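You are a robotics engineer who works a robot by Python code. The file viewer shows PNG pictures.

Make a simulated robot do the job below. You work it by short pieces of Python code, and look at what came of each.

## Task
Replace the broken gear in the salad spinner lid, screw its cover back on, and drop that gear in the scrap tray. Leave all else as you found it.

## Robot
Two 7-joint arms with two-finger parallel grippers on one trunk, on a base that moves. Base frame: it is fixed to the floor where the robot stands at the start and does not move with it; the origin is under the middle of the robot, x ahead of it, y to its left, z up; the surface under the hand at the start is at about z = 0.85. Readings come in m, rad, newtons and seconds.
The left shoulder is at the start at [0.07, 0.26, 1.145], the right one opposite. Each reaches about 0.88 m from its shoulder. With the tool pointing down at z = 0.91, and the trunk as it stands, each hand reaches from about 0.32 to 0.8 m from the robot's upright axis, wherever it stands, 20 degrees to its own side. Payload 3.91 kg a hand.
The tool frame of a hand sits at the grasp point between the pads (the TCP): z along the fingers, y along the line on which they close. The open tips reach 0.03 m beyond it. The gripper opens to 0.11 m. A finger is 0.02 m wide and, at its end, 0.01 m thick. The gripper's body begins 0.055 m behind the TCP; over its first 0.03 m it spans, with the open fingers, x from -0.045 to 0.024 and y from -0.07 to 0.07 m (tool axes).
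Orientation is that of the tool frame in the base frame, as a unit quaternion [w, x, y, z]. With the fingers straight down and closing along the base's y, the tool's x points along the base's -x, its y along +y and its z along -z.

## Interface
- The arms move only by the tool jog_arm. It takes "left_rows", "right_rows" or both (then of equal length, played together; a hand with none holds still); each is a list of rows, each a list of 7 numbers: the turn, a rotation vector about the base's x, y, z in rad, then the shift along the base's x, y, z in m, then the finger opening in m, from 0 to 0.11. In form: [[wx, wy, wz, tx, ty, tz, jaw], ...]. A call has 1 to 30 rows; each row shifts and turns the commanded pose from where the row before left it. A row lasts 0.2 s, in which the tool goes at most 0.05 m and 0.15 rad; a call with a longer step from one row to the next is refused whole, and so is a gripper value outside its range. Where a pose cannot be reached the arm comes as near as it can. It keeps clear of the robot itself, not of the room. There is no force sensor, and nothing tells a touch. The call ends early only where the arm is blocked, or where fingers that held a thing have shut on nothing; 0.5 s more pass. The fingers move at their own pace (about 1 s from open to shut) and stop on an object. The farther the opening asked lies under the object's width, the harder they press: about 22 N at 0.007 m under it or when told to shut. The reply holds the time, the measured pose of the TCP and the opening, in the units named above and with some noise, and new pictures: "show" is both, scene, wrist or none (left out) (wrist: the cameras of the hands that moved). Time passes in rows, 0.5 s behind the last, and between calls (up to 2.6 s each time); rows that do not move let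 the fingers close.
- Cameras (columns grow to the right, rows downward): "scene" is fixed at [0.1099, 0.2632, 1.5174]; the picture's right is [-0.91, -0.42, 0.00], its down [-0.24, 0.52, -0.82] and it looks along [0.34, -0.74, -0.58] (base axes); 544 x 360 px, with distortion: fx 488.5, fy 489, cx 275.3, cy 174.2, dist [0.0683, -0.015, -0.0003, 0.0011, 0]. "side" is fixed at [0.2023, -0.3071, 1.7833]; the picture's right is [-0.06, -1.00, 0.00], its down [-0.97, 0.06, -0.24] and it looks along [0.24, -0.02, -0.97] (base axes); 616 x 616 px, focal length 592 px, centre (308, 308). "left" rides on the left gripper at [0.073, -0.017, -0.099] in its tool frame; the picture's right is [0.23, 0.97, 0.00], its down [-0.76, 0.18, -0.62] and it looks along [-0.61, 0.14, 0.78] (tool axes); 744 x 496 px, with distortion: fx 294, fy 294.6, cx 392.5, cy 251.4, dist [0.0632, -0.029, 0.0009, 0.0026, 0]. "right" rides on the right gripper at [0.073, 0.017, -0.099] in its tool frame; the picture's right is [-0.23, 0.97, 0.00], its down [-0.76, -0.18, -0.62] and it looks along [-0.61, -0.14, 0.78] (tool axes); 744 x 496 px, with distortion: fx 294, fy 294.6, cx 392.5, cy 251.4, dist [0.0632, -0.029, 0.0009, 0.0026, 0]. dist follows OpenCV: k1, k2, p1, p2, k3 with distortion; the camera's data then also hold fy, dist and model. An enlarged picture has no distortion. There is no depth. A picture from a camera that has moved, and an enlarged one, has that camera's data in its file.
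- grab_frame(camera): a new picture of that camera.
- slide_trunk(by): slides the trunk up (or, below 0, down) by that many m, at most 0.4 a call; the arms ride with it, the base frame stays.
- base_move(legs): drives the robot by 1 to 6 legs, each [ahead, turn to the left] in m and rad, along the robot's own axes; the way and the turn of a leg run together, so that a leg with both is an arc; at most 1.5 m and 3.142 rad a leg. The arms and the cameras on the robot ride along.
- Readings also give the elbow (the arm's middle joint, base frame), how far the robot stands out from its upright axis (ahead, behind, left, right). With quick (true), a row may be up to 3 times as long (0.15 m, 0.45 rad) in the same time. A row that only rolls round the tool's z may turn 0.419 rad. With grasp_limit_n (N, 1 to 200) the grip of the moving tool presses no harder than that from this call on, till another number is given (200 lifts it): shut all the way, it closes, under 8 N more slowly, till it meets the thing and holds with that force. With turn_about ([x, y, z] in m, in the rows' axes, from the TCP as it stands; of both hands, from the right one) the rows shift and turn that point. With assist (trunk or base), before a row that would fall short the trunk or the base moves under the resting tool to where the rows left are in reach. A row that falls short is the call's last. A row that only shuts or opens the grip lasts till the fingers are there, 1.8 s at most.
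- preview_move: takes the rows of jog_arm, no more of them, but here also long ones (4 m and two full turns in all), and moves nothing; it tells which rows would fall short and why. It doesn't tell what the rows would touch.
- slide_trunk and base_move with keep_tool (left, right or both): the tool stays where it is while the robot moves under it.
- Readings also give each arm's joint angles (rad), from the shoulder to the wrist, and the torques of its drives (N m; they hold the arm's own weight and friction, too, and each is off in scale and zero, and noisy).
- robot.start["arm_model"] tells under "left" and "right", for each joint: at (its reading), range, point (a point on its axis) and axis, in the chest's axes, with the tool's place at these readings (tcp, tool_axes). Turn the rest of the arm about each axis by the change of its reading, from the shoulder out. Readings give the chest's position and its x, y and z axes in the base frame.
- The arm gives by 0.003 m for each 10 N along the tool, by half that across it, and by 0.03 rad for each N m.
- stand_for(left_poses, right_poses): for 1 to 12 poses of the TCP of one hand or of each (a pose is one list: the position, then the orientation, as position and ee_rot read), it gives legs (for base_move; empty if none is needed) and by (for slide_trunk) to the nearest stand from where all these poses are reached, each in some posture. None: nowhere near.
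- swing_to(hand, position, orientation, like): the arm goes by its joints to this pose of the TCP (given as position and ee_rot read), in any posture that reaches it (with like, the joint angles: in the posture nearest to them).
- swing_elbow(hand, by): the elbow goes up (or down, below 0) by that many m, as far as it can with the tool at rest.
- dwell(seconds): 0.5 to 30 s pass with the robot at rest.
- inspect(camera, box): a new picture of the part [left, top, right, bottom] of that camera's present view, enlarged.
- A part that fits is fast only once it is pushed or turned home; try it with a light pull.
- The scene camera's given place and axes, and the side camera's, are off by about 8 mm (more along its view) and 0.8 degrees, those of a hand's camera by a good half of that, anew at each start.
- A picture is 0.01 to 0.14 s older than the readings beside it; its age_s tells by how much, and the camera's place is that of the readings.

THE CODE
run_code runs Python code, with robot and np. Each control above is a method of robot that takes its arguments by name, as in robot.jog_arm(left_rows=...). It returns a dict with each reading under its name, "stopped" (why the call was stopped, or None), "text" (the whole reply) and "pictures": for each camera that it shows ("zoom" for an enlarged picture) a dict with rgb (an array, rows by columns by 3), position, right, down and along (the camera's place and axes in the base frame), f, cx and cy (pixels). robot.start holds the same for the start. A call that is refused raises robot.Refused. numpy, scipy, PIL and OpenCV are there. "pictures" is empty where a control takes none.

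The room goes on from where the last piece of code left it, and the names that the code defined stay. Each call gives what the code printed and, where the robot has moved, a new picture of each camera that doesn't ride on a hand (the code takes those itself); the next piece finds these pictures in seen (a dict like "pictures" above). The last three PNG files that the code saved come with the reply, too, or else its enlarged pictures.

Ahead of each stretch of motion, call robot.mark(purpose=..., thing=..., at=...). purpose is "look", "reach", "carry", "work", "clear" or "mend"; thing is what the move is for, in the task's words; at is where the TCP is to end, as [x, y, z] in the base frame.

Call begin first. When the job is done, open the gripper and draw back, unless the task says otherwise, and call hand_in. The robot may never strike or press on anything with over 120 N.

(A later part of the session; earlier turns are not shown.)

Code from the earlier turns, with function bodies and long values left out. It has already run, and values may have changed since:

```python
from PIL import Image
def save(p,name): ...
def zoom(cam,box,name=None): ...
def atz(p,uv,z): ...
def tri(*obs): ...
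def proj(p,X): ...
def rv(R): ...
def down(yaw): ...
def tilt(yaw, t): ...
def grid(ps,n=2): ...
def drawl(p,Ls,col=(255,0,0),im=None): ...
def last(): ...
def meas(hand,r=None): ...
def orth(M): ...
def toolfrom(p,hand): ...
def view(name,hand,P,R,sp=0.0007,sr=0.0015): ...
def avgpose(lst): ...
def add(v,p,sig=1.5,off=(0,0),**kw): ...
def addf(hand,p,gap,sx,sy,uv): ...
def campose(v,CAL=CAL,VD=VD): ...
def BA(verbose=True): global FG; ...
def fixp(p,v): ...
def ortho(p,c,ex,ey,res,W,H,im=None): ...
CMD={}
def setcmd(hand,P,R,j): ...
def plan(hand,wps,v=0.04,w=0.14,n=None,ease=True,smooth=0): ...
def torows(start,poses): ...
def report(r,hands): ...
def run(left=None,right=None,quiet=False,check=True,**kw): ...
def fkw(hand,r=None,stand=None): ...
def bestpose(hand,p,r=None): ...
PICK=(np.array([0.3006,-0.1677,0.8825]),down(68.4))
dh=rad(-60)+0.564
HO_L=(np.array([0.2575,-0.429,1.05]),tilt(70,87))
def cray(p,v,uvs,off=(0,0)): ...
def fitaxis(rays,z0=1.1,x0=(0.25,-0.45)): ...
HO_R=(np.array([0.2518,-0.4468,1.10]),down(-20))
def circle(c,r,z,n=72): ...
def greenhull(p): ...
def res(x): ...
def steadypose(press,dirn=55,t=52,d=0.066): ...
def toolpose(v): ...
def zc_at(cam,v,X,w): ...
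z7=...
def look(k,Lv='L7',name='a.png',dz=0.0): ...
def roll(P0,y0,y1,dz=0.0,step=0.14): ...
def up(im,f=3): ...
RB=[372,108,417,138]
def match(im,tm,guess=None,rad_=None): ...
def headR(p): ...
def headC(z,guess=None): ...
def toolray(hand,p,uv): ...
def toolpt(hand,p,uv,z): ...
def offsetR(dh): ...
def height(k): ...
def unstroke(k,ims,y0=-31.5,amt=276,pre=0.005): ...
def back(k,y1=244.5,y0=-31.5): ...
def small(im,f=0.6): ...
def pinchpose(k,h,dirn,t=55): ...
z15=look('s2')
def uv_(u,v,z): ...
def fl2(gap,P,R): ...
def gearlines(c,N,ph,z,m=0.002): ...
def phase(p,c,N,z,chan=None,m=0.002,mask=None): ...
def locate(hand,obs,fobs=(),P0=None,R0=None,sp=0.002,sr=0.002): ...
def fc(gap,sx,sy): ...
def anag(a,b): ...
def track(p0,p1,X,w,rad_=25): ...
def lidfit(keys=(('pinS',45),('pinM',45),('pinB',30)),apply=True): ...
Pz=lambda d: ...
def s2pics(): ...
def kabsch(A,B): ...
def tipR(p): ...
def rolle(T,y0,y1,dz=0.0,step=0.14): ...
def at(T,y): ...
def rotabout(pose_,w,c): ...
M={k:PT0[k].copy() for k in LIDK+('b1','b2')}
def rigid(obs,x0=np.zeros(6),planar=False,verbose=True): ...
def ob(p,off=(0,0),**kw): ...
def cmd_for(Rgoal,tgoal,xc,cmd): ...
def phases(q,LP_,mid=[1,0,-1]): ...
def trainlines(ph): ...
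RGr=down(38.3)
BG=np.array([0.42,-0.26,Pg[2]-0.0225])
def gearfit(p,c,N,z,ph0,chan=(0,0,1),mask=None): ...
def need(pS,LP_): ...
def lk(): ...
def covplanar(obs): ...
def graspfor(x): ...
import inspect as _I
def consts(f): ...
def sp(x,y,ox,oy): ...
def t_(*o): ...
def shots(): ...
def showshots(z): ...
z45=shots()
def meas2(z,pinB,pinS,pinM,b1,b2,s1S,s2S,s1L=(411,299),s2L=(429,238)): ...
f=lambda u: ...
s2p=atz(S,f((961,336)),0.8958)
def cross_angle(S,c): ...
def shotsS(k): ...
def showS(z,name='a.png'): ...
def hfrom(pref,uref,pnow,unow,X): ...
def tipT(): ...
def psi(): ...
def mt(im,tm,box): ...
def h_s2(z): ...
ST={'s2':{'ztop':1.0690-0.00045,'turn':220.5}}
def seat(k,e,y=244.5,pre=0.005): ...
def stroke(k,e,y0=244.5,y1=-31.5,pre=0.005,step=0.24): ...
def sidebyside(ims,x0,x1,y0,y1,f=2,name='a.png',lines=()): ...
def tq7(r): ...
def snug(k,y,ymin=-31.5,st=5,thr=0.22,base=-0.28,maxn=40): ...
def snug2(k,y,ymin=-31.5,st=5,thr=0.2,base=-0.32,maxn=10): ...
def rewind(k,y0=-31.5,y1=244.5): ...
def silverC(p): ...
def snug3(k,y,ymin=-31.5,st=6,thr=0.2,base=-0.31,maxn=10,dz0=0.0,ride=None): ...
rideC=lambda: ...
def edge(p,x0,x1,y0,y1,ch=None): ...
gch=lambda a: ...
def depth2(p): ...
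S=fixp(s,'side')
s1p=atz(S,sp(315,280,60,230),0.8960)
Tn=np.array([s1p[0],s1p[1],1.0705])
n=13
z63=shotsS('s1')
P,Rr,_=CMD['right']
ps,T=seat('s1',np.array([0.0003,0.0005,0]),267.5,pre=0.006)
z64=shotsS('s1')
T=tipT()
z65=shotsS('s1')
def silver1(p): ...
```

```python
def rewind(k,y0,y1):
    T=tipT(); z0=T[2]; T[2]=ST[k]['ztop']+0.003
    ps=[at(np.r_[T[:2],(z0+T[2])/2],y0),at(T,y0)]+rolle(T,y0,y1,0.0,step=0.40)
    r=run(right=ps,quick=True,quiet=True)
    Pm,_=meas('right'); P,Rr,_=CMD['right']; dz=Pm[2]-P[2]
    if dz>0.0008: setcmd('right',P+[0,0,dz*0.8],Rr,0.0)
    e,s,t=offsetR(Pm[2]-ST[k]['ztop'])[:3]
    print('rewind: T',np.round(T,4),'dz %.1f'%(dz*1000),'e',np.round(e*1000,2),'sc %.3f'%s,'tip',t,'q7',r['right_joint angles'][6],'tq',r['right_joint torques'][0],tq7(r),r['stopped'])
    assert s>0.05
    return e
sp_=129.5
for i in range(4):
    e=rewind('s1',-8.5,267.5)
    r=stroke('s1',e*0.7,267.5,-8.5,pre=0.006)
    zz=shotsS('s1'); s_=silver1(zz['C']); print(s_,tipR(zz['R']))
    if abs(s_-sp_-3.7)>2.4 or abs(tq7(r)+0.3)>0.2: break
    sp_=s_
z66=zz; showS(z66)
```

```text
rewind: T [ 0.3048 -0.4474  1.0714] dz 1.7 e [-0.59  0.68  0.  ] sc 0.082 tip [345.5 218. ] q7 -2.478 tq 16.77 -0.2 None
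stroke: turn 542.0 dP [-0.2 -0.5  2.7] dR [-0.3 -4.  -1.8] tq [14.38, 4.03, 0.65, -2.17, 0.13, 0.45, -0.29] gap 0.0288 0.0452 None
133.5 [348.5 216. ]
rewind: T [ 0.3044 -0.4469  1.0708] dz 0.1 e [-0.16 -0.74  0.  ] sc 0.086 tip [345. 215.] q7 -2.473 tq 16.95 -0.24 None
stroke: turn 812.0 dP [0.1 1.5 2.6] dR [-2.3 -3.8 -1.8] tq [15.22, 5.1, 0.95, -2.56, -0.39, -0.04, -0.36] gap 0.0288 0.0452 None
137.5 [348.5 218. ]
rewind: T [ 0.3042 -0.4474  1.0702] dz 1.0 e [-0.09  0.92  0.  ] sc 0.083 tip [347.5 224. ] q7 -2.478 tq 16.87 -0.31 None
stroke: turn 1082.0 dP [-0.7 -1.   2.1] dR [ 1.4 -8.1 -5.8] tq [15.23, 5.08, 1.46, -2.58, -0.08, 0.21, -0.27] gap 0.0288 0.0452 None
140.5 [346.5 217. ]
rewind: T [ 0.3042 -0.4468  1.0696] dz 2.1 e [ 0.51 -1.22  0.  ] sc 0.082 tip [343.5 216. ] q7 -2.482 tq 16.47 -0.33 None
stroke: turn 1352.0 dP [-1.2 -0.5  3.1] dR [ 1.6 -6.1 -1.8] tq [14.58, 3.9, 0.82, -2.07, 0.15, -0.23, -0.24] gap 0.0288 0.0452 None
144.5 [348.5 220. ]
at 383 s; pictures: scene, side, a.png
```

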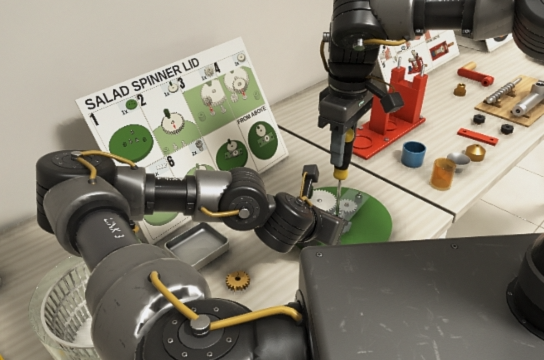

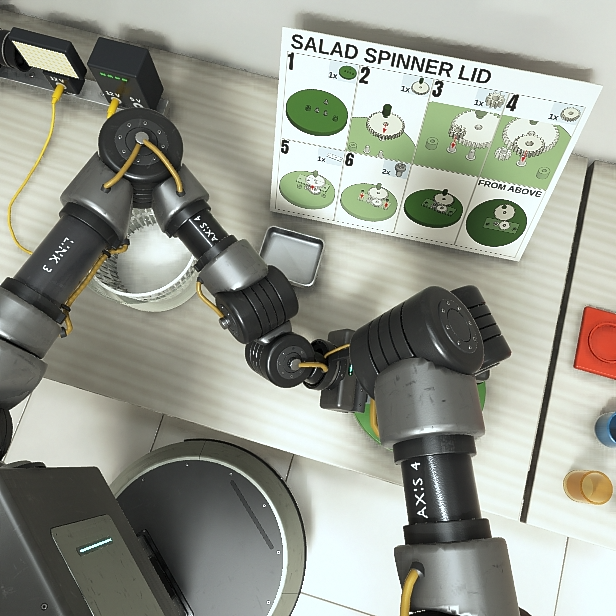

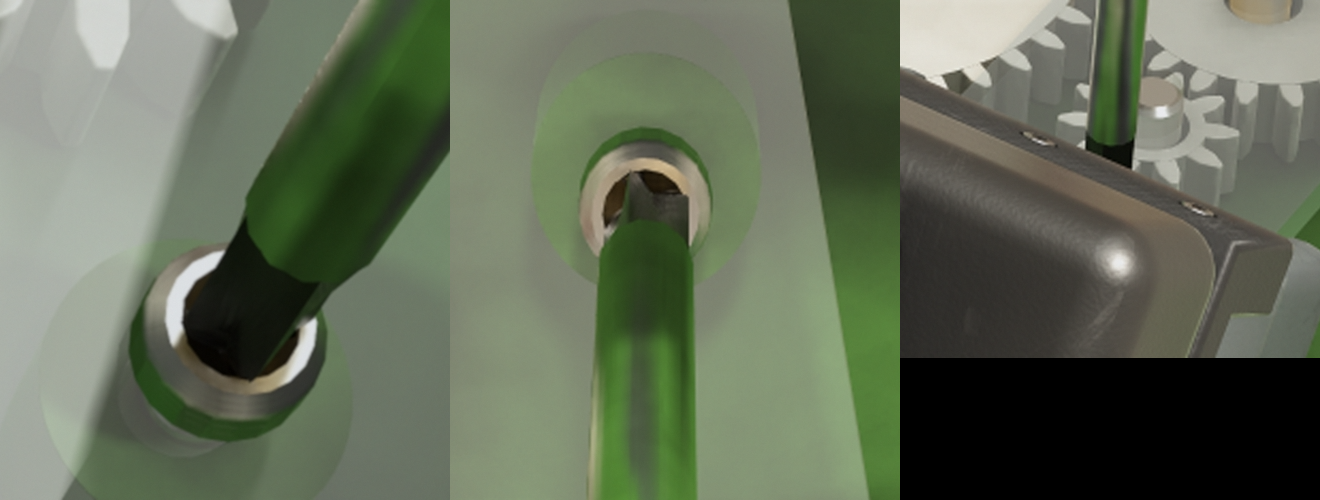

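```python
e=rewind('s1',-8.5,267.5)
r=stroke('s1',e*0.6,267.5,112,pre=0.0075,step=0.2)
ride1=lambda: silver1(zc_at('scene','scene',s1p+[0,0,0.002],30))/6.3
print(ride1()*6.3)
def snug4(k,y,ymin=-45,st=8,thr=0.27,base=-0.30,maxn=14,ride=None,g0=0.0288):
    T=tipT(); hist=[]; ims=[]; tq=[]
    s0=ride(); t0=np.ravel(tipR(zoom('right',tuple(RB))))[:2]
    for i in range(maxn):
        if y-st<ymin: break
        y-=st; T=T-[0,0,0.0008*st/360]
        r=run(right=[at(T,y)],quiet=True,check=False)
        ST[k]['turn']+=st
        Pm,Rm=meas('right')
        pr=zoom('right',tuple(RB)); t=np.ravel(tipR(pr))[:2]; ims.append(pr['rgb'][110:310,270:430])
        s=s0-ride(); tq.append(tq7(r)-base)
        hist.append((y,ST[k]['turn'],tq[-1],r['right_joint torques'][0],r['right_finger_gap'],Pm[2],*t,s))
        if np.mean(tq[-2:])>thr or tq[-1]>thr+0.08 or abs(r['right_finger_gap']-g0)>0.00025 or r['stopped'] or np.abs(t-t0).max()>14 or s>0.55: break
    for h in hist: print(tuple(round(float(v),4) for v in h))
    Image.fromarray(np.hstack(ims[-9:])).save('c.png')
    return y
ycur=112
if tq7(r)+0.3<0.2:
    ycur=snug4('s1',112,ride=ride1,maxn=12)
z67=shotsS('s1'); showS(z67)
```

```text
rewind: T [ 0.3045 -0.4477  1.069 ] dz 0.3 e [0.44 1.17 0.  ] sc 0.082 tip [345. 219.] q7 -2.485 tq 16.64 -0.3 None
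stroke: turn 1501.5 dP [0.1 0.3 4.3] dR [-6.6  4.5  7.5] tq [13.78, 4.03, -0.12, -2.36, 0.09, -0.22, 0.02] gap 0.0288 0.0452 None
146.5
at 391 s; pictures: scene, side, a.png
```

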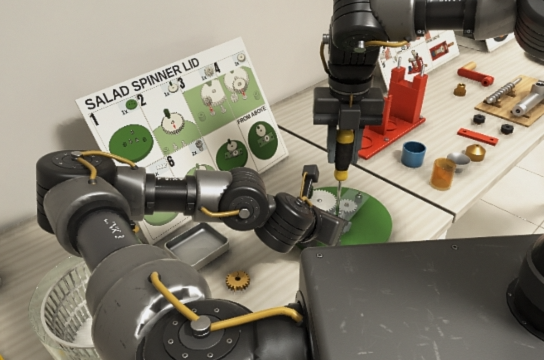

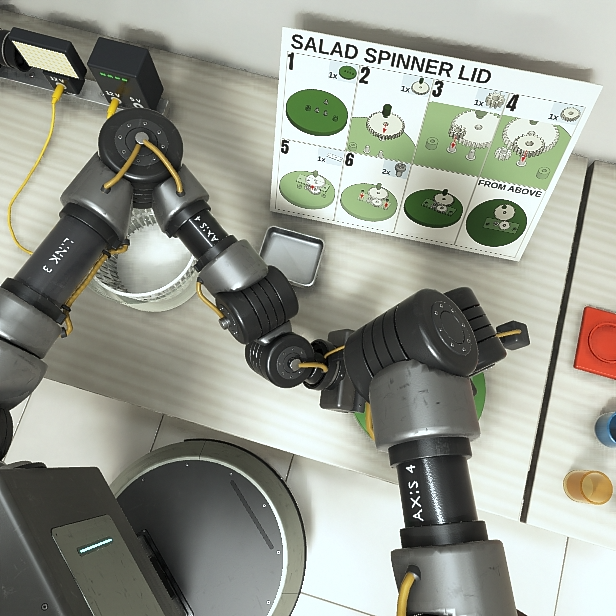

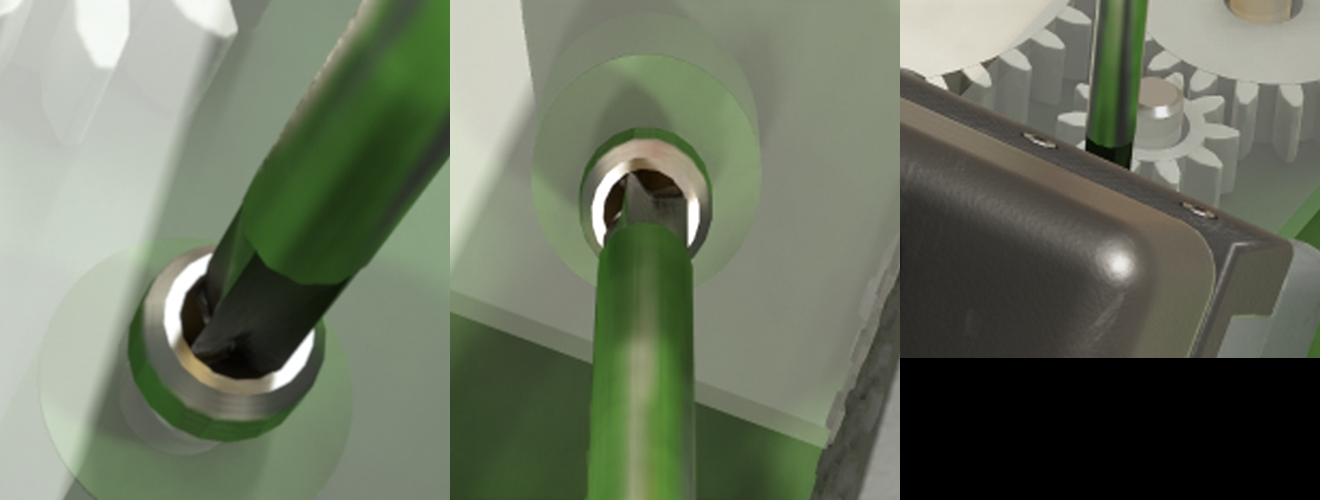

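```python
for i in range(2):
    r=robot.dwell(seconds=0.5); print(r['right_joint torques'],r['right_finger_gap'],r['left_joint torques'],r['left_position'])
p=zoom('right',(290,90,500,300)); save(p,'a.png')
b=zoom('left',(370,195,440,242))
Image.fromarray(np.hstack([z45['Lb']['rgb'][:,150:600],b['rgb'][:,150:600]])).save('b.png')
save(zoom('left',(300,40,520,250)),'c.png')
print(BG,RGr,HO_L,HO_R,PICK,dh, CMD['left'][0])
```

```text
[12.71, 4.43, 0.2, -2.29, 0.16, -0.28, -0.14] 0.0288 [22.62, 0.36, 8.82, 2.83, 1.52, 0.27, 0.02] [0.3131, -0.4284, 0.8999]
[13.37, 4.35, 0.64, -2.0, 0.29, -0.26, -0.07] 0.0288 [22.99, 0.42, 8.5, 2.57, 1.72, -0.01, -0.15] [0.3131, -0.4284, 0.8999]
[ 0.42   -0.26    0.8835] [[-0.7848 -0.6198  0.    ]
 [-0.6198  0.7848  0.    ]
 [ 0.      0.     -1.    ]] (array([ 0.2575, -0.429 ,  1.05  ]), array([[-0.0179, -0.9397, -0.3416],
       [-0.0492,  0.342 , -0.9384],
       [ 0.9986,  0.    , -0.0523]])) (array([ 0.2518, -0.4468,  1.1   ]), array([[-0.9397,  0.342 ,  0.    ],
       [ 0.342 ,  0.9397,  0.    ],
       [ 0.    ,  0.    , -1.    ]])) (array([ 0.3006, -0.1677,  0.8825]), array([[-0.3681, -0.9298,  0.    ],
       [-0.9298,  0.3681,  0.    ],
       [ 0.    ,  0.    , -1.    ]])) -0.4831975511965977 [ 0.3135 -0.4317  0.8993]
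at 392 s; pictures: scene, side, a.png, b.png, c.png
```

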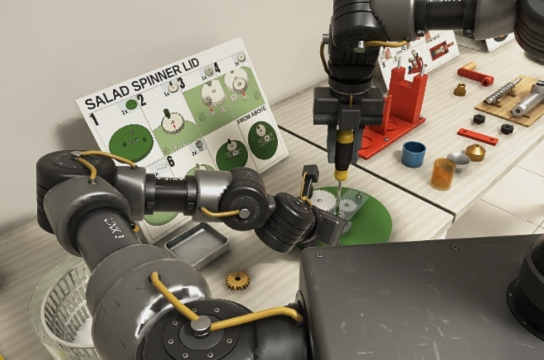

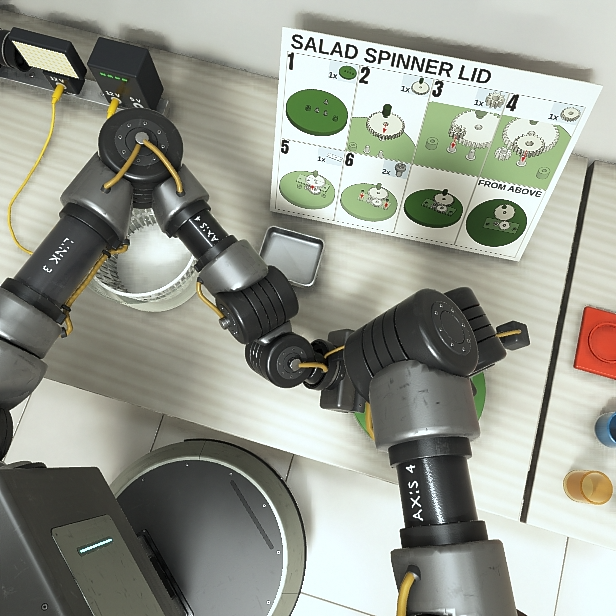

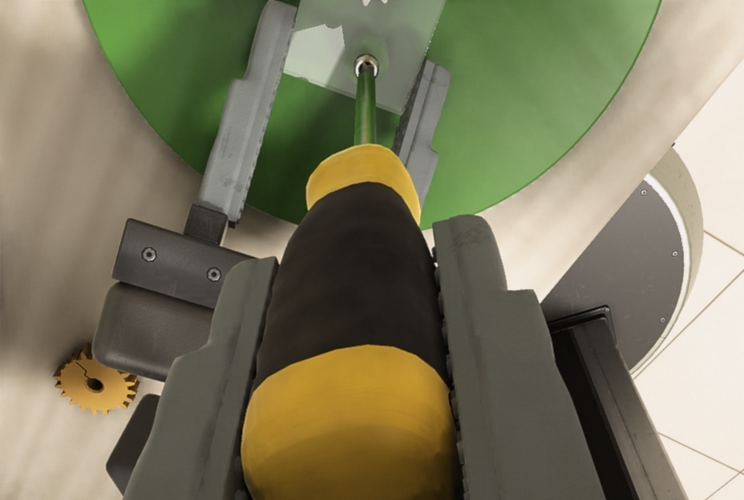

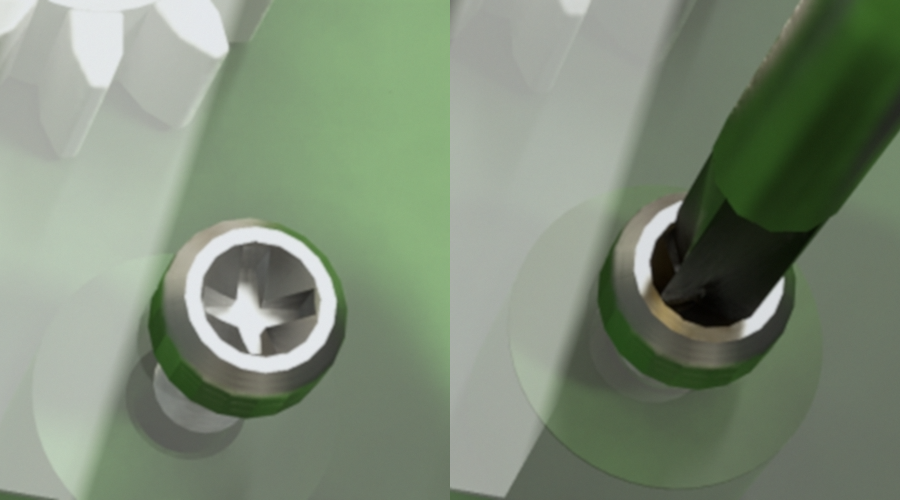

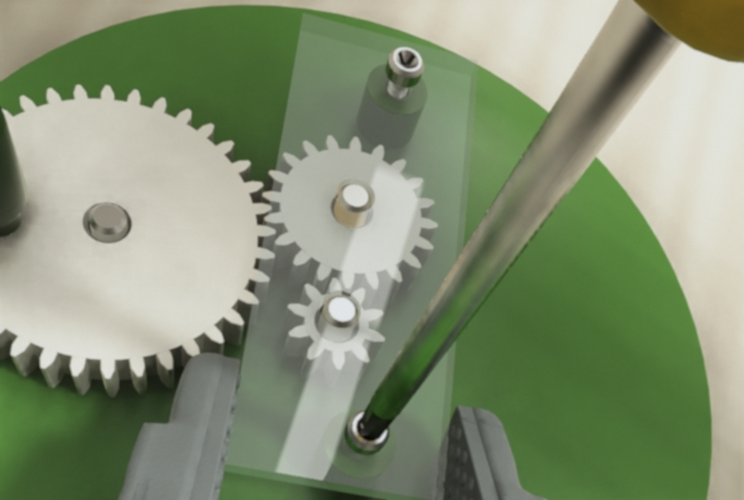

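```python
ycur=snug4('s1',112,ride=ride1,maxn=3,st=6,thr=0.33)
z68=shotsS('s1'); showS(z68)
sidebyside([z67['L']['rgb'],z68['L']['rgb']],280,620,150,470,2,name='b.png')
```

```text
(106.0, 1507.5, 0.2, 13.12, 0.0288, 1.0625, 369.5, 227.0, 0.0)
at 393 s; pictures: scene, side, c.png, a.png, b.png
```

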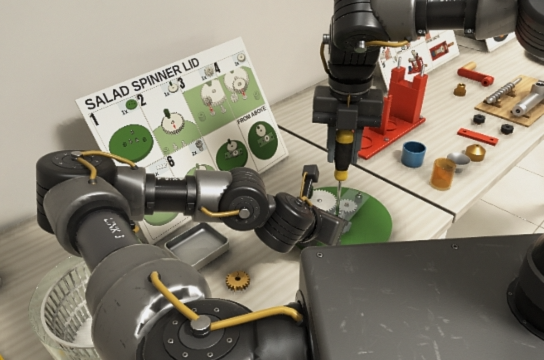

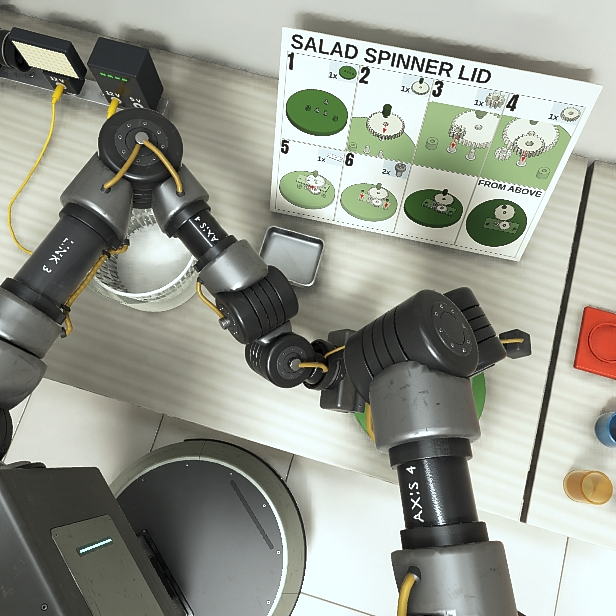

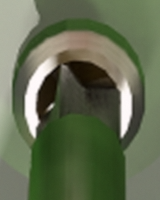

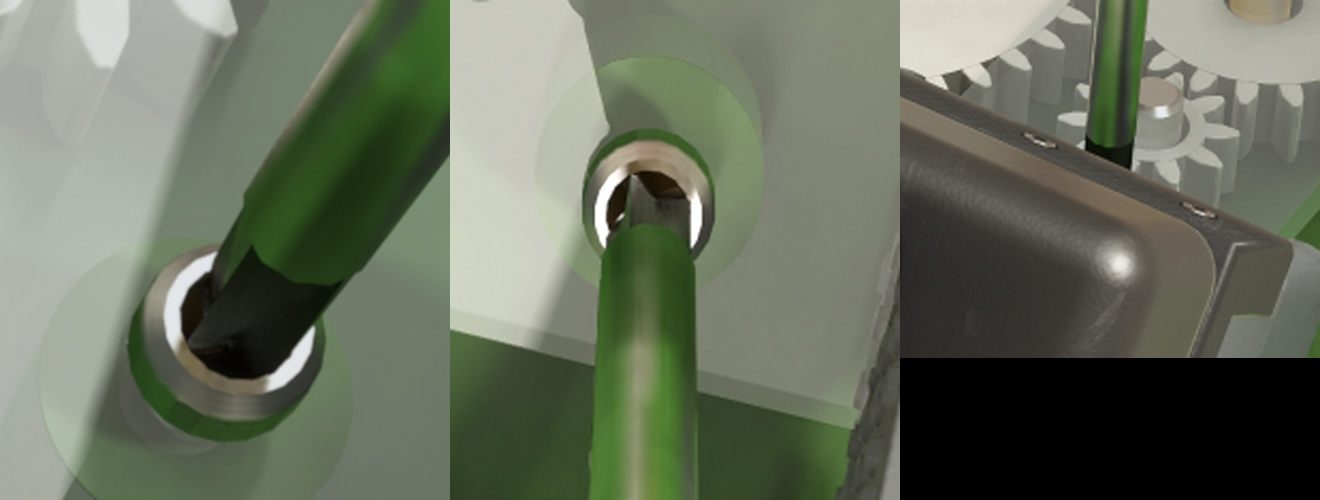

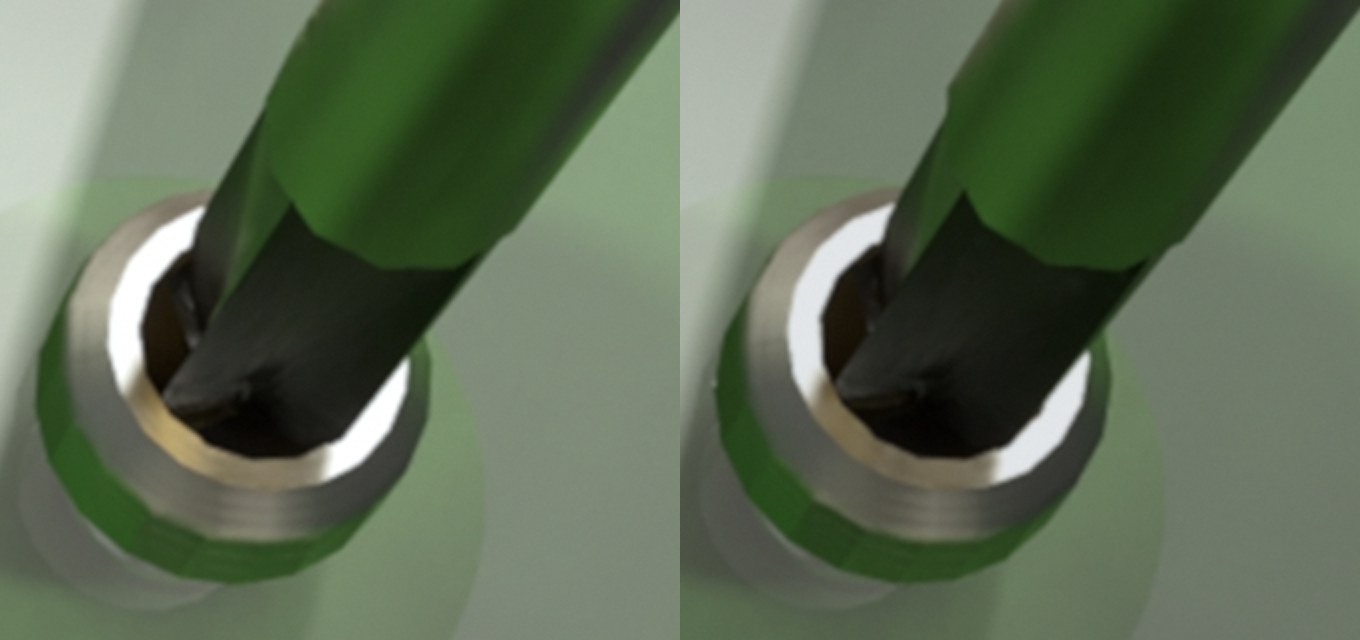

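```python
T=tipT(); tqs=[]
for i in range(3):
    ycur-=6
    r=run(right=[at(T,ycur)],quiet=True,check=False); tqs.append(tq7(r)+0.3)
    print(ycur,round(tqs[-1],2),r['right_finger_gap'],ride1()*6.3,np.round(rv(meas('right')[1]@CMD['right'][1].T)*1000,1))
    if abs(r['right_finger_gap']-0.0288)>0.00025 or (i>0 and np.mean(tqs[-2:])>0.3) or tqs[-1]>0.42: break
z69=shotsS('s1'); showS(z69)
```

```text
100 0.18 0.0288 146.5 [-2.8 -0.2  8.1]
94 0.15 0.0288 146.5 [-2.8 -0.1 10.8]
88 0.31 0.0288 146.5 [-4.2  1.5  9.4]
at 395 s; pictures: scene, side, a.png
```

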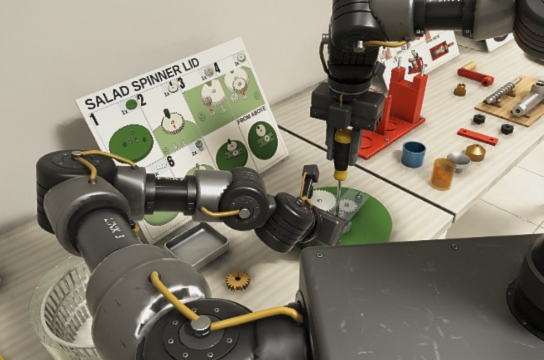

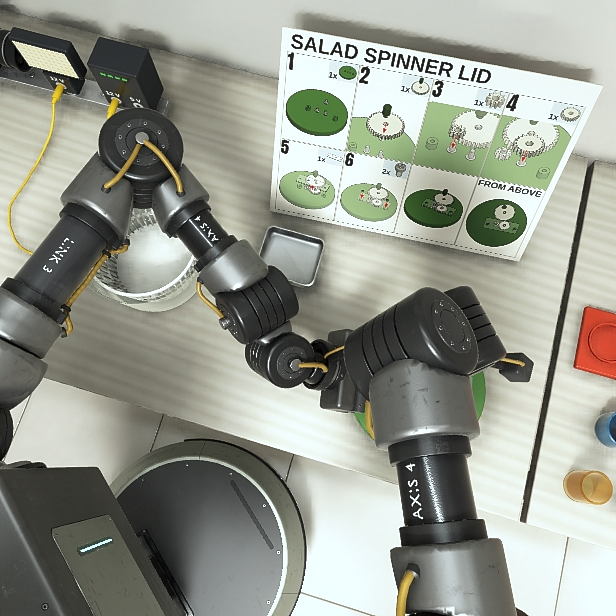

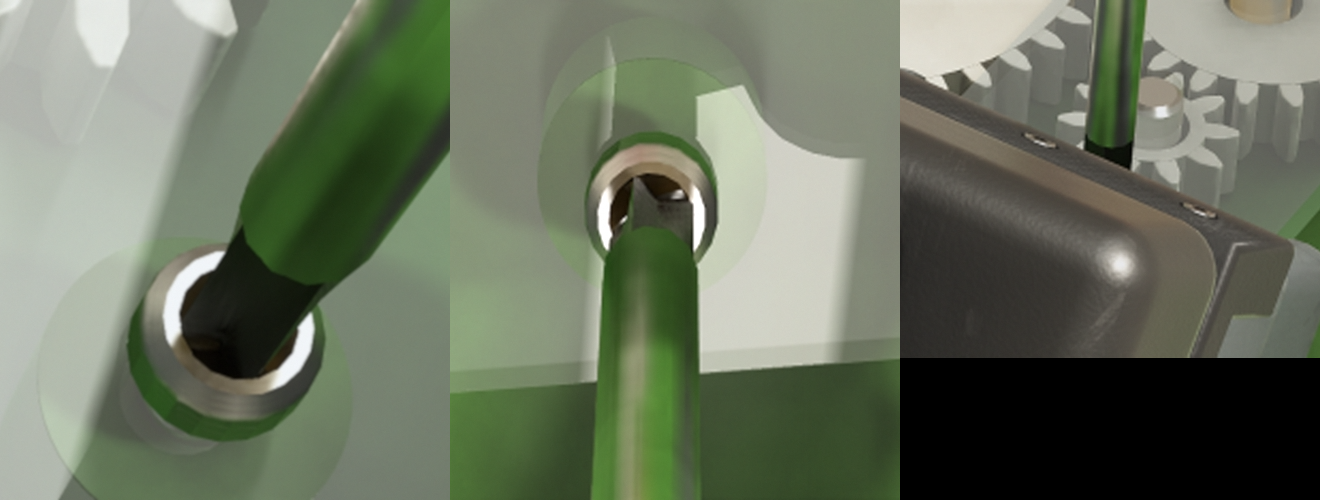

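```python
for i in range(3):
    r=robot.dwell(seconds=0.5); print(round(tq7(r)+0.3,2),r['right_finger_gap'])
print(r['text'])
g=zoom('side',(235,215,345,345)); save(g,'a.png'); gS=fixp(g,'side')
g2=zoom('scene',(150,210,270,300)); save(g2,'b.png'); gC=fixp(g2,'scene')
```

```text
0.25 0.0288
0.24 0.0288
0.21 0.0288
time: 396.1
left_position: [0.3131, -0.4284, 0.8999]
left_ee_rot: [-0.357, -0.564, 0.684, -0.295]
left_finger_gap: 0.0452
left_joint angles: [1.457, 0.6, -1.784, 2.166, -0.469, -0.815, -1.237]
left_joint torques: [23.17, 0.59, 8.64, 2.86, 1.95, -0.47, 0.02]
left_elbow: [0.5875, -0.1181, 1.1008]
right_position: [0.3062, -0.4454, 1.062]
right_ee_rot: [-0.002, -0.697, 0.717, -0.002]
right_finger_gap: 0.0288
right_joint angles: [2.182, -0.211, -2.023, 1.211, -1.239, 0.756, 0.393]
right_joint torques: [12.91, 5.01, 1.48, -2.16, 0.26, -0.23, -0.09]
right_elbow: [0.0549, -0.4004, 1.3445]
trunk travel left (down, up): [-0.655, 0.285]
robot x, y, heading: [-0.0022, -0.0018, -1.05]
stands out: [0.615, 0.284, 0.519, 0.328]
chest position: [-0.0006, 0.0008, 1.1439]
chest axes: [[0.5001, -0.866, 0.0008], [0.866, 0.5001, 0.0], [-0.0004, 0.0007, 1.0]]
at 396 s; pictures: scene, side, a.png, b.png
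```

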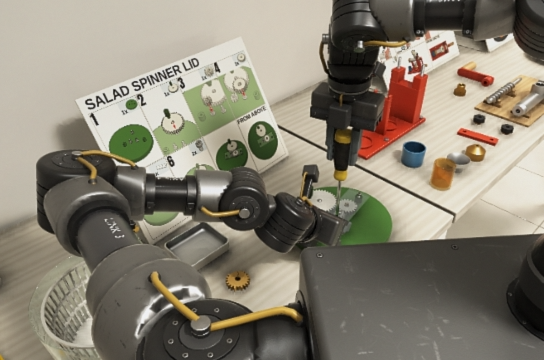

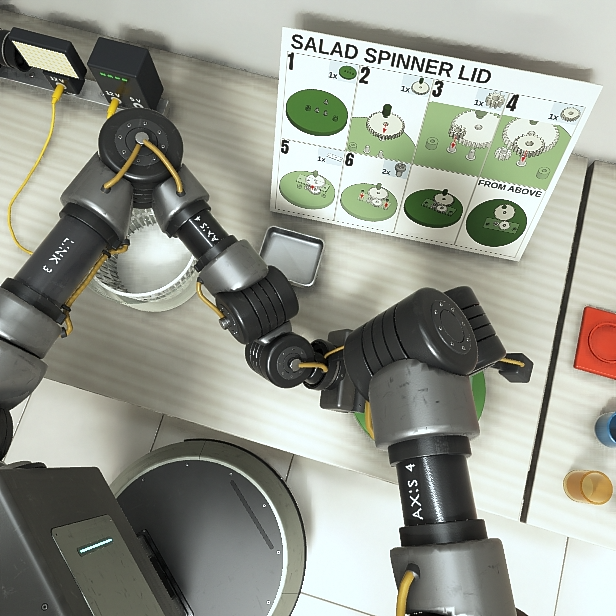

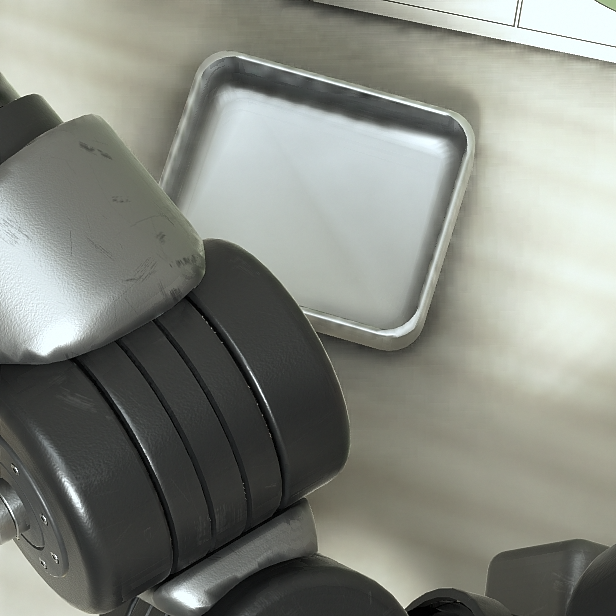

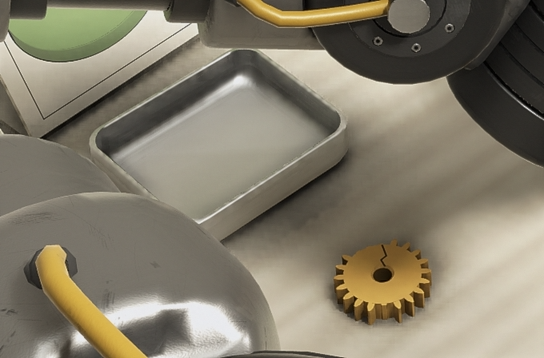

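```python
print(atz(gC,(383,274),0.8605))
print(tri((gS,(222,55)),(gC,(93,137))),tri((gS,(468,122)),(gC,(243,50))),tri((gS,(408,332)),(gC,(345,123))))
T=tipT()
HR=np.array([0.2518,-0.4468,1.10])-down(160)@np.array([0.001,0,0])
robot.mark(purpose='clear',thing='screwdriver',at=list(map(float,HR)))
ps=[at(T,ycur+4),at(np.r_[T[:2],1.063],ycur+5),at(np.r_[T[:2],1.070],ycur+5),at(np.r_[T[:2],1.082],ycur+5)]
ps+=plan(ps[-1],[(np.r_[T[:2]+[-0.004,-0.002],1.105],down(110),0.0),(HR+[0.015,-0.004,0.008],down(148),0.0),(HR,down(160),0.0)],v=0.02)
r=run(right=ps)
z70={'L':zoom('left',(300,40,520,250)),'Lb':zoom('left',(370,195,440,242)),'La':zoom('left',(385,45,455,92))}
save(z70['L'],'a.png'); Image.fromarray(np.hstack([z70['La']['rgb'][:,200:600],z70['Lb']['rgb'][:,200:600]])).save('b.png')
```

```text
[ 0.4206 -0.2582  0.8605]
(array([ 0.5814, -0.2692,  0.8695]), array([0.0001, 0.0001])) (array([ 0.5508, -0.3527,  0.8689]), array([0.0006, 0.0006])) (array([ 0.4774, -0.3271,  0.87  ]), array([0.0003, 0.0003]))
right t 399.3 pos [ 0.2511 -0.4476  1.0994] dP [ 0.2 -1.1 -0.6] dR [-3.9  0.7 -4.9] gap 0.0288 q [2.391, -0.089, -2.169, 1.499, -0.942, 0.857, -0.649] tq [16.05, 5.44, 1.48, -4.1, -0.04, -0.22, -0.29] chest z 1.1439
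at 399 s; pictures: scene, side, a.png, b.png
```

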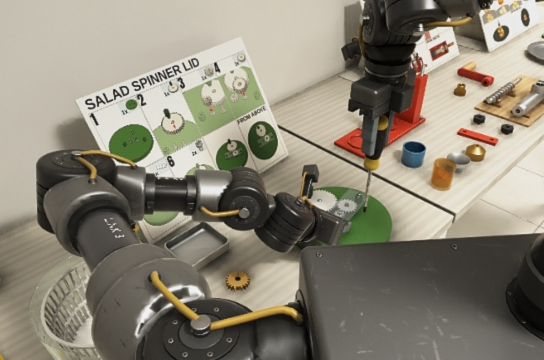

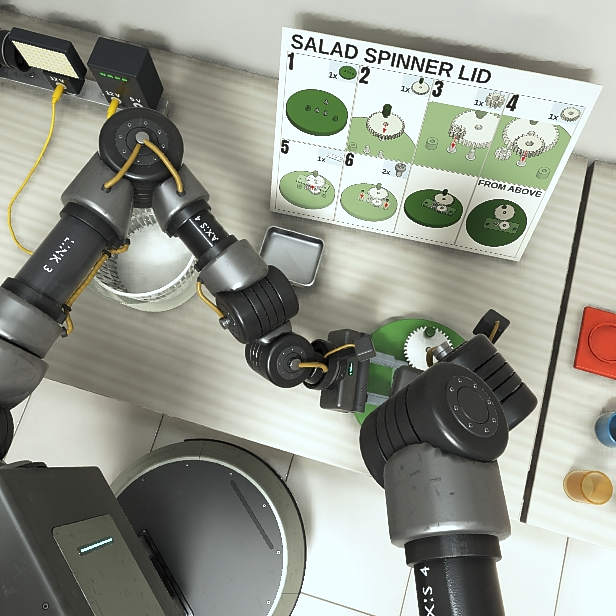

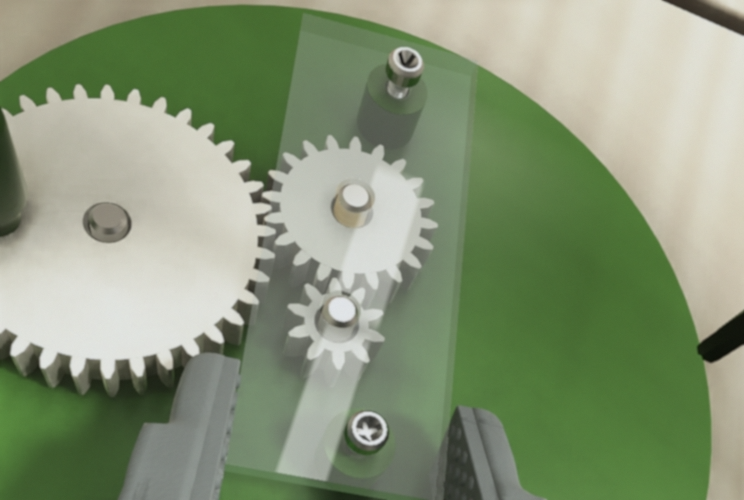

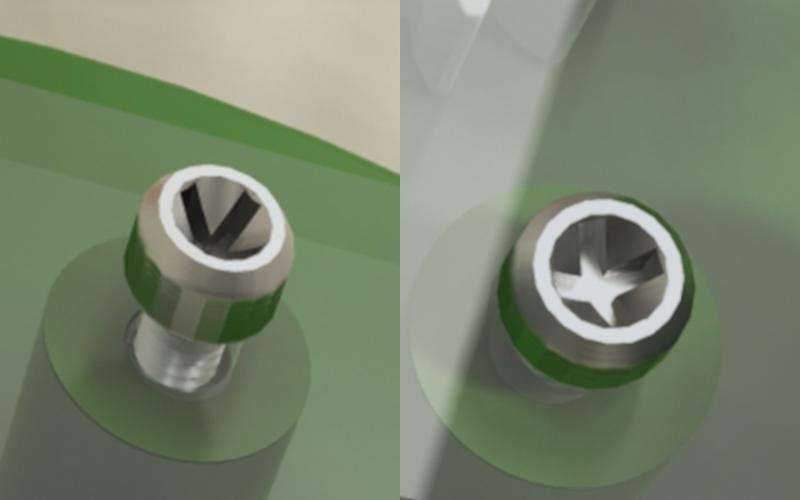

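```python
P,Rr,_=CMD['left']
robot.mark(purpose='clear',thing='cover',at=[float(P[0])+0.004,float(P[1])+0.025,0.93])
r=run(left=[[P,Rr,0.054]])
Pm,Rm=meas('left'); print(Pm-P)
setcmd('left',np.array([P[0],Pm[1]-0.001,P[2]]),Rr,0.054); P=CMD['left'][0]
robot.mark(purpose='reach',thing='broken gear',at=list(map(float,BG)))
ps=plan('left',[(P+[0.002,0.010,0.014],Rr,0.054),(P+[0.012,0.035,0.034],tilt(75,47),0.058),(np.array([0.385,-0.305,0.94]),tilt(50,14),0.058),(BG+[0,0,0.028],RGr,0.058)],v=0.022,w=0.12)
print(len(ps))
r=run(left=ps)
z71={'C1':zc_at('scene','scene',s1p+[0,0,0.002],30),'C2':zc_at('scene','scene',s2p+[0,0,0.002],30),'L':zoom('left',(280,130,520,290))}
Image.fromarray(np.hstack([z71['C1']['rgb'],z71['C2']['rgb']])).save('a.png'); save(z71['L'],'b.png')
```

```text
left t 400.2 pos [ 0.3134 -0.4294  0.8988] dP [-0.1  2.3 -0.5] dR [-2.7  2.2 -1.6] gap 0.0545 q [1.454, 0.6, -1.782, 2.164, -0.466, -0.812, -1.241] tq [24.13, 1.07, 10.03, 2.39, 2.19, -0.21, -0.05] chest z 1.1448
[-0.0001  0.0023 -0.0005]
13
left t 403.2 pos [ 0.4203 -0.2598  0.9119] dP [0.3 0.2 0.4] dR [ 1.9  0.7 -2.2] gap 0.0576 q [1.95, 0.602, -2.002, 2.196, -1.222, 0.133, -1.45] tq [23.83, -1.39, 7.89, -0.23, -0.01, 0.16, 0.03] chest z 1.1445
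at 403 s; pictures: scene, side, a.png, b.png
```

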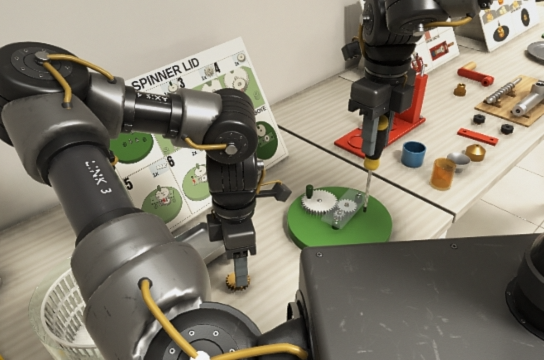

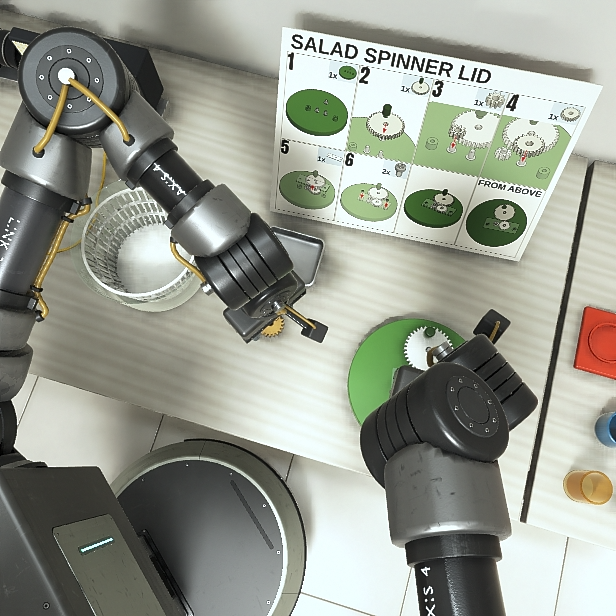

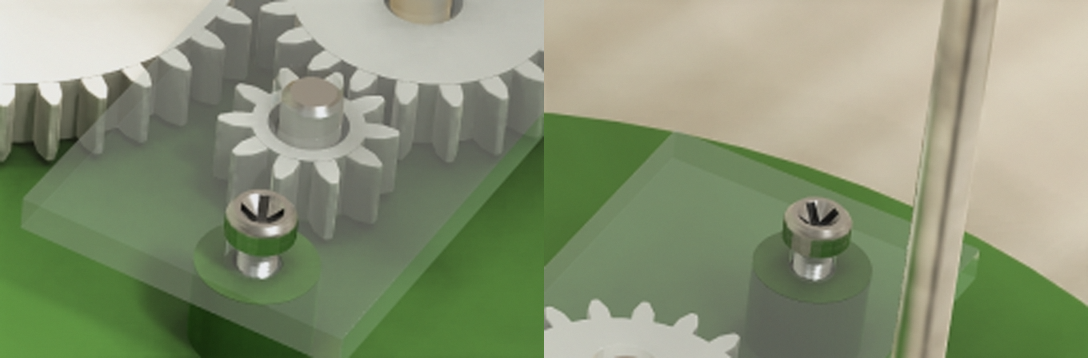

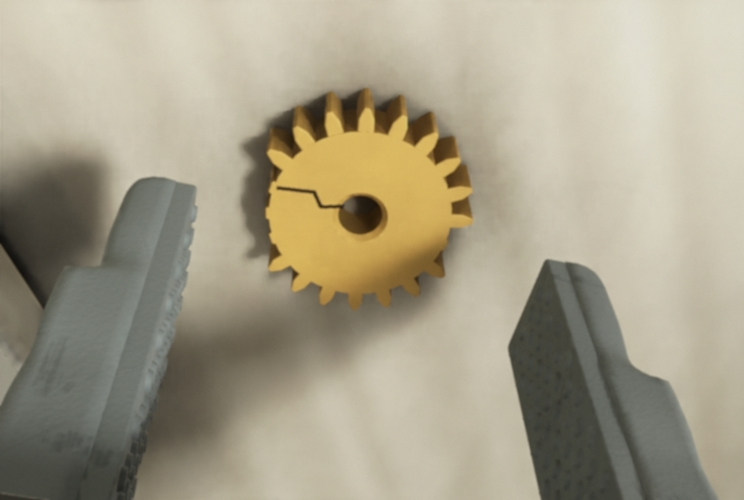

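```python
c=[]
for n,v in list(globals().items()):
    if isinstance(v,dict):
        if 'rgb' in v and 'f' in v: items=[(None,v)]
        else: items=[(k,p) for k,p in v.items() if isinstance(p,dict) and 'rgb' in p and 'f' in p]
        for k,p in items:
            if abs(p['position'][2]-1.5174)<1e-4 and p['f']>5000:
                u=np.ravel(proj(fixp(p,'scene'),M['s1']))
                if 50<u[0]<500 and 50<u[1]<280: c.append((n,k,int(p['f']),np.round(u).tolist()))
print(c)
Pm,Rm=meas('left'); view('tmp','left',Pm,Rm)
print(atz(fixp(z71['L'],'tmp'),(363,217),0.8605))
```

```text
[('zc_s1', None, 7313, [263.0, 242.0]), ('z7', 'C', 7574, [263.0, 213.0]), ('z8', 'C', 7574, [263.0, 213.0]), ('z9', 'C', 7574, [263.0, 213.0]), ('z10', 'C', 7574, [263.0, 213.0]), ('z11', 'C', 7574, [263.0, 213.0]), ('z12', 'C', 7574, [263.0, 213.0]), ('zz', 'C', 7574, [201.0, 167.0]), ('z63', 'C', 7574, [201.0, 167.0]), ('z64', 'C', 7574, [201.0, 167.0]), ('z65', 'C', 7574, [201.0, 167.0]), ('z66', 'C', 7574, [201.0, 167.0]), ('z67', 'C', 7574, [201.0, 167.0]), ('z68', 'C', 7574, [201.0, 167.0]), ('z69', 'C', 7574, [201.0, 167.0]), ('z71', 'C1', 7574, [201.0, 167.0])]
[ 0.421  -0.2583  0.8605]
at 403 s; pictures: none, as the robot has not moved
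```

```python
sidebyside([z7['C']['rgb'],z71['C1']['rgb'],z15['C']['rgb'],z71['C2']['rgb']],185,335,170,320,3,name='a.png')
for n,p,cx,bx in [('s1 orig',z7['C'],262,258),('s1 now',z71['C1'],261,257),('s2 orig',z15['C'],263,258),('s2 now',z71['C2'],272,268)]:
    hb=edge(p,cx+2,cx+9,250,264,gch); bf=edge(p,bx-2,bx+10,297,311,gch); ht=edge(p,cx-6,cx+1,185,202)
    print(n,round(ht,2),round(hb,2),round(bf,2),round(bf-hb,2),round(bf-ht,2))
```

```text
s1 orig 195.58 261.54 308.72 47.18 113.14
s1 now 189.26 255.86 304.1 48.24 114.84
s2 orig 199.14 258.78 303.6 44.82 104.46
s2 now 199.28 257.5 302.24 44.74 102.96
at 403 s; pictures: a.png
```

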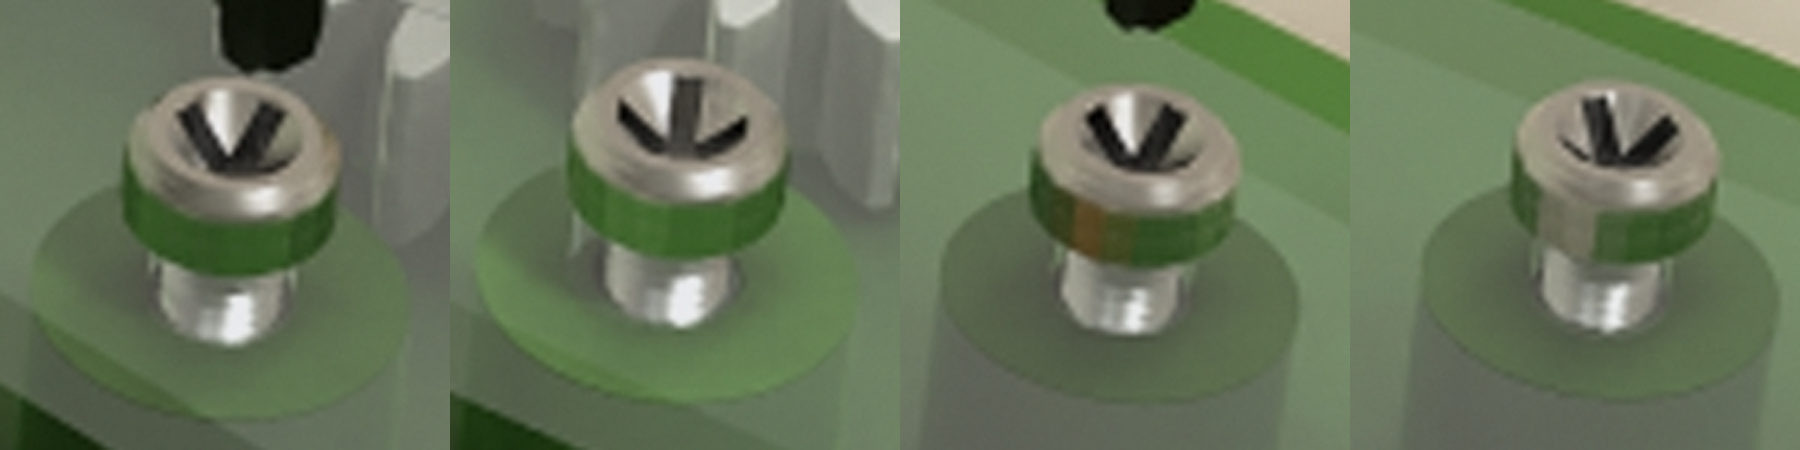

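```python
def prof(p,x0,x1,y0,y1): return p['rgb'][y0:y1,x0:x1].astype(float).mean(1)
def cross50(v,y0,rise):
    lo,hi=(np.median(v[:3]),np.median(v[-3:])); m=(lo+hi)/2
    for i in range(len(v)-1):
        if (v[i]-m)*(v[i+1]-m)<=0: return y0+i+(m-v[i])/(v[i+1]-v[i])
def shank(p,cx,hb0,sh0):
    out=[]
    for x in range(cx-6,cx+9,2):
        a=cross50(prof(p,x+2,x+4,hb0-4,hb0+5)[:,2],hb0-4,1); b=cross50(prof(p,x,x+2,sh0-4,sh0+5)[:,2],sh0-4,0)
        out.append(b-a)
    return np.round(out,1),round(np.mean(out),2)
print('s1 orig',shank(z7['C'],260,261,285))
print('s1 now ',shank(z71['C1'],259,256,279))
print('s2 orig',shank(z15['C'],260,259,280))
print('s2 now ',shank(z71['C2'],270,257,280))
sidebyside([z7['C']['rgb'][5:],z71['C1']['rgb'],z15['C']['rgb'][1:],z71['C2']['rgb'][:,10:]],225,300,235,310,6,name='a.png')
```

```text
s1 orig (array([21.8, 21.9, 22.1, 22.3, 21.9, 22. , 21.8, 21.5]), np.float64(21.91))
s1 now  (array([21.8, 21.6, 21.5, 21.7, 21.9, 21.7, 21.4, 21.5]), np.float64(21.64))
s2 orig (array([22.4, 22.5, 21.8, 21.3, 21.3, 21.1, 21.2, 21.3]), np.float64(21.61))
s2 now  (array([21.3, 21.5, 22.3, 22.6, 21.8, 21.2, 21.3, 21.6]), np.float64(21.7))
at 403 s; pictures: a.png
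```

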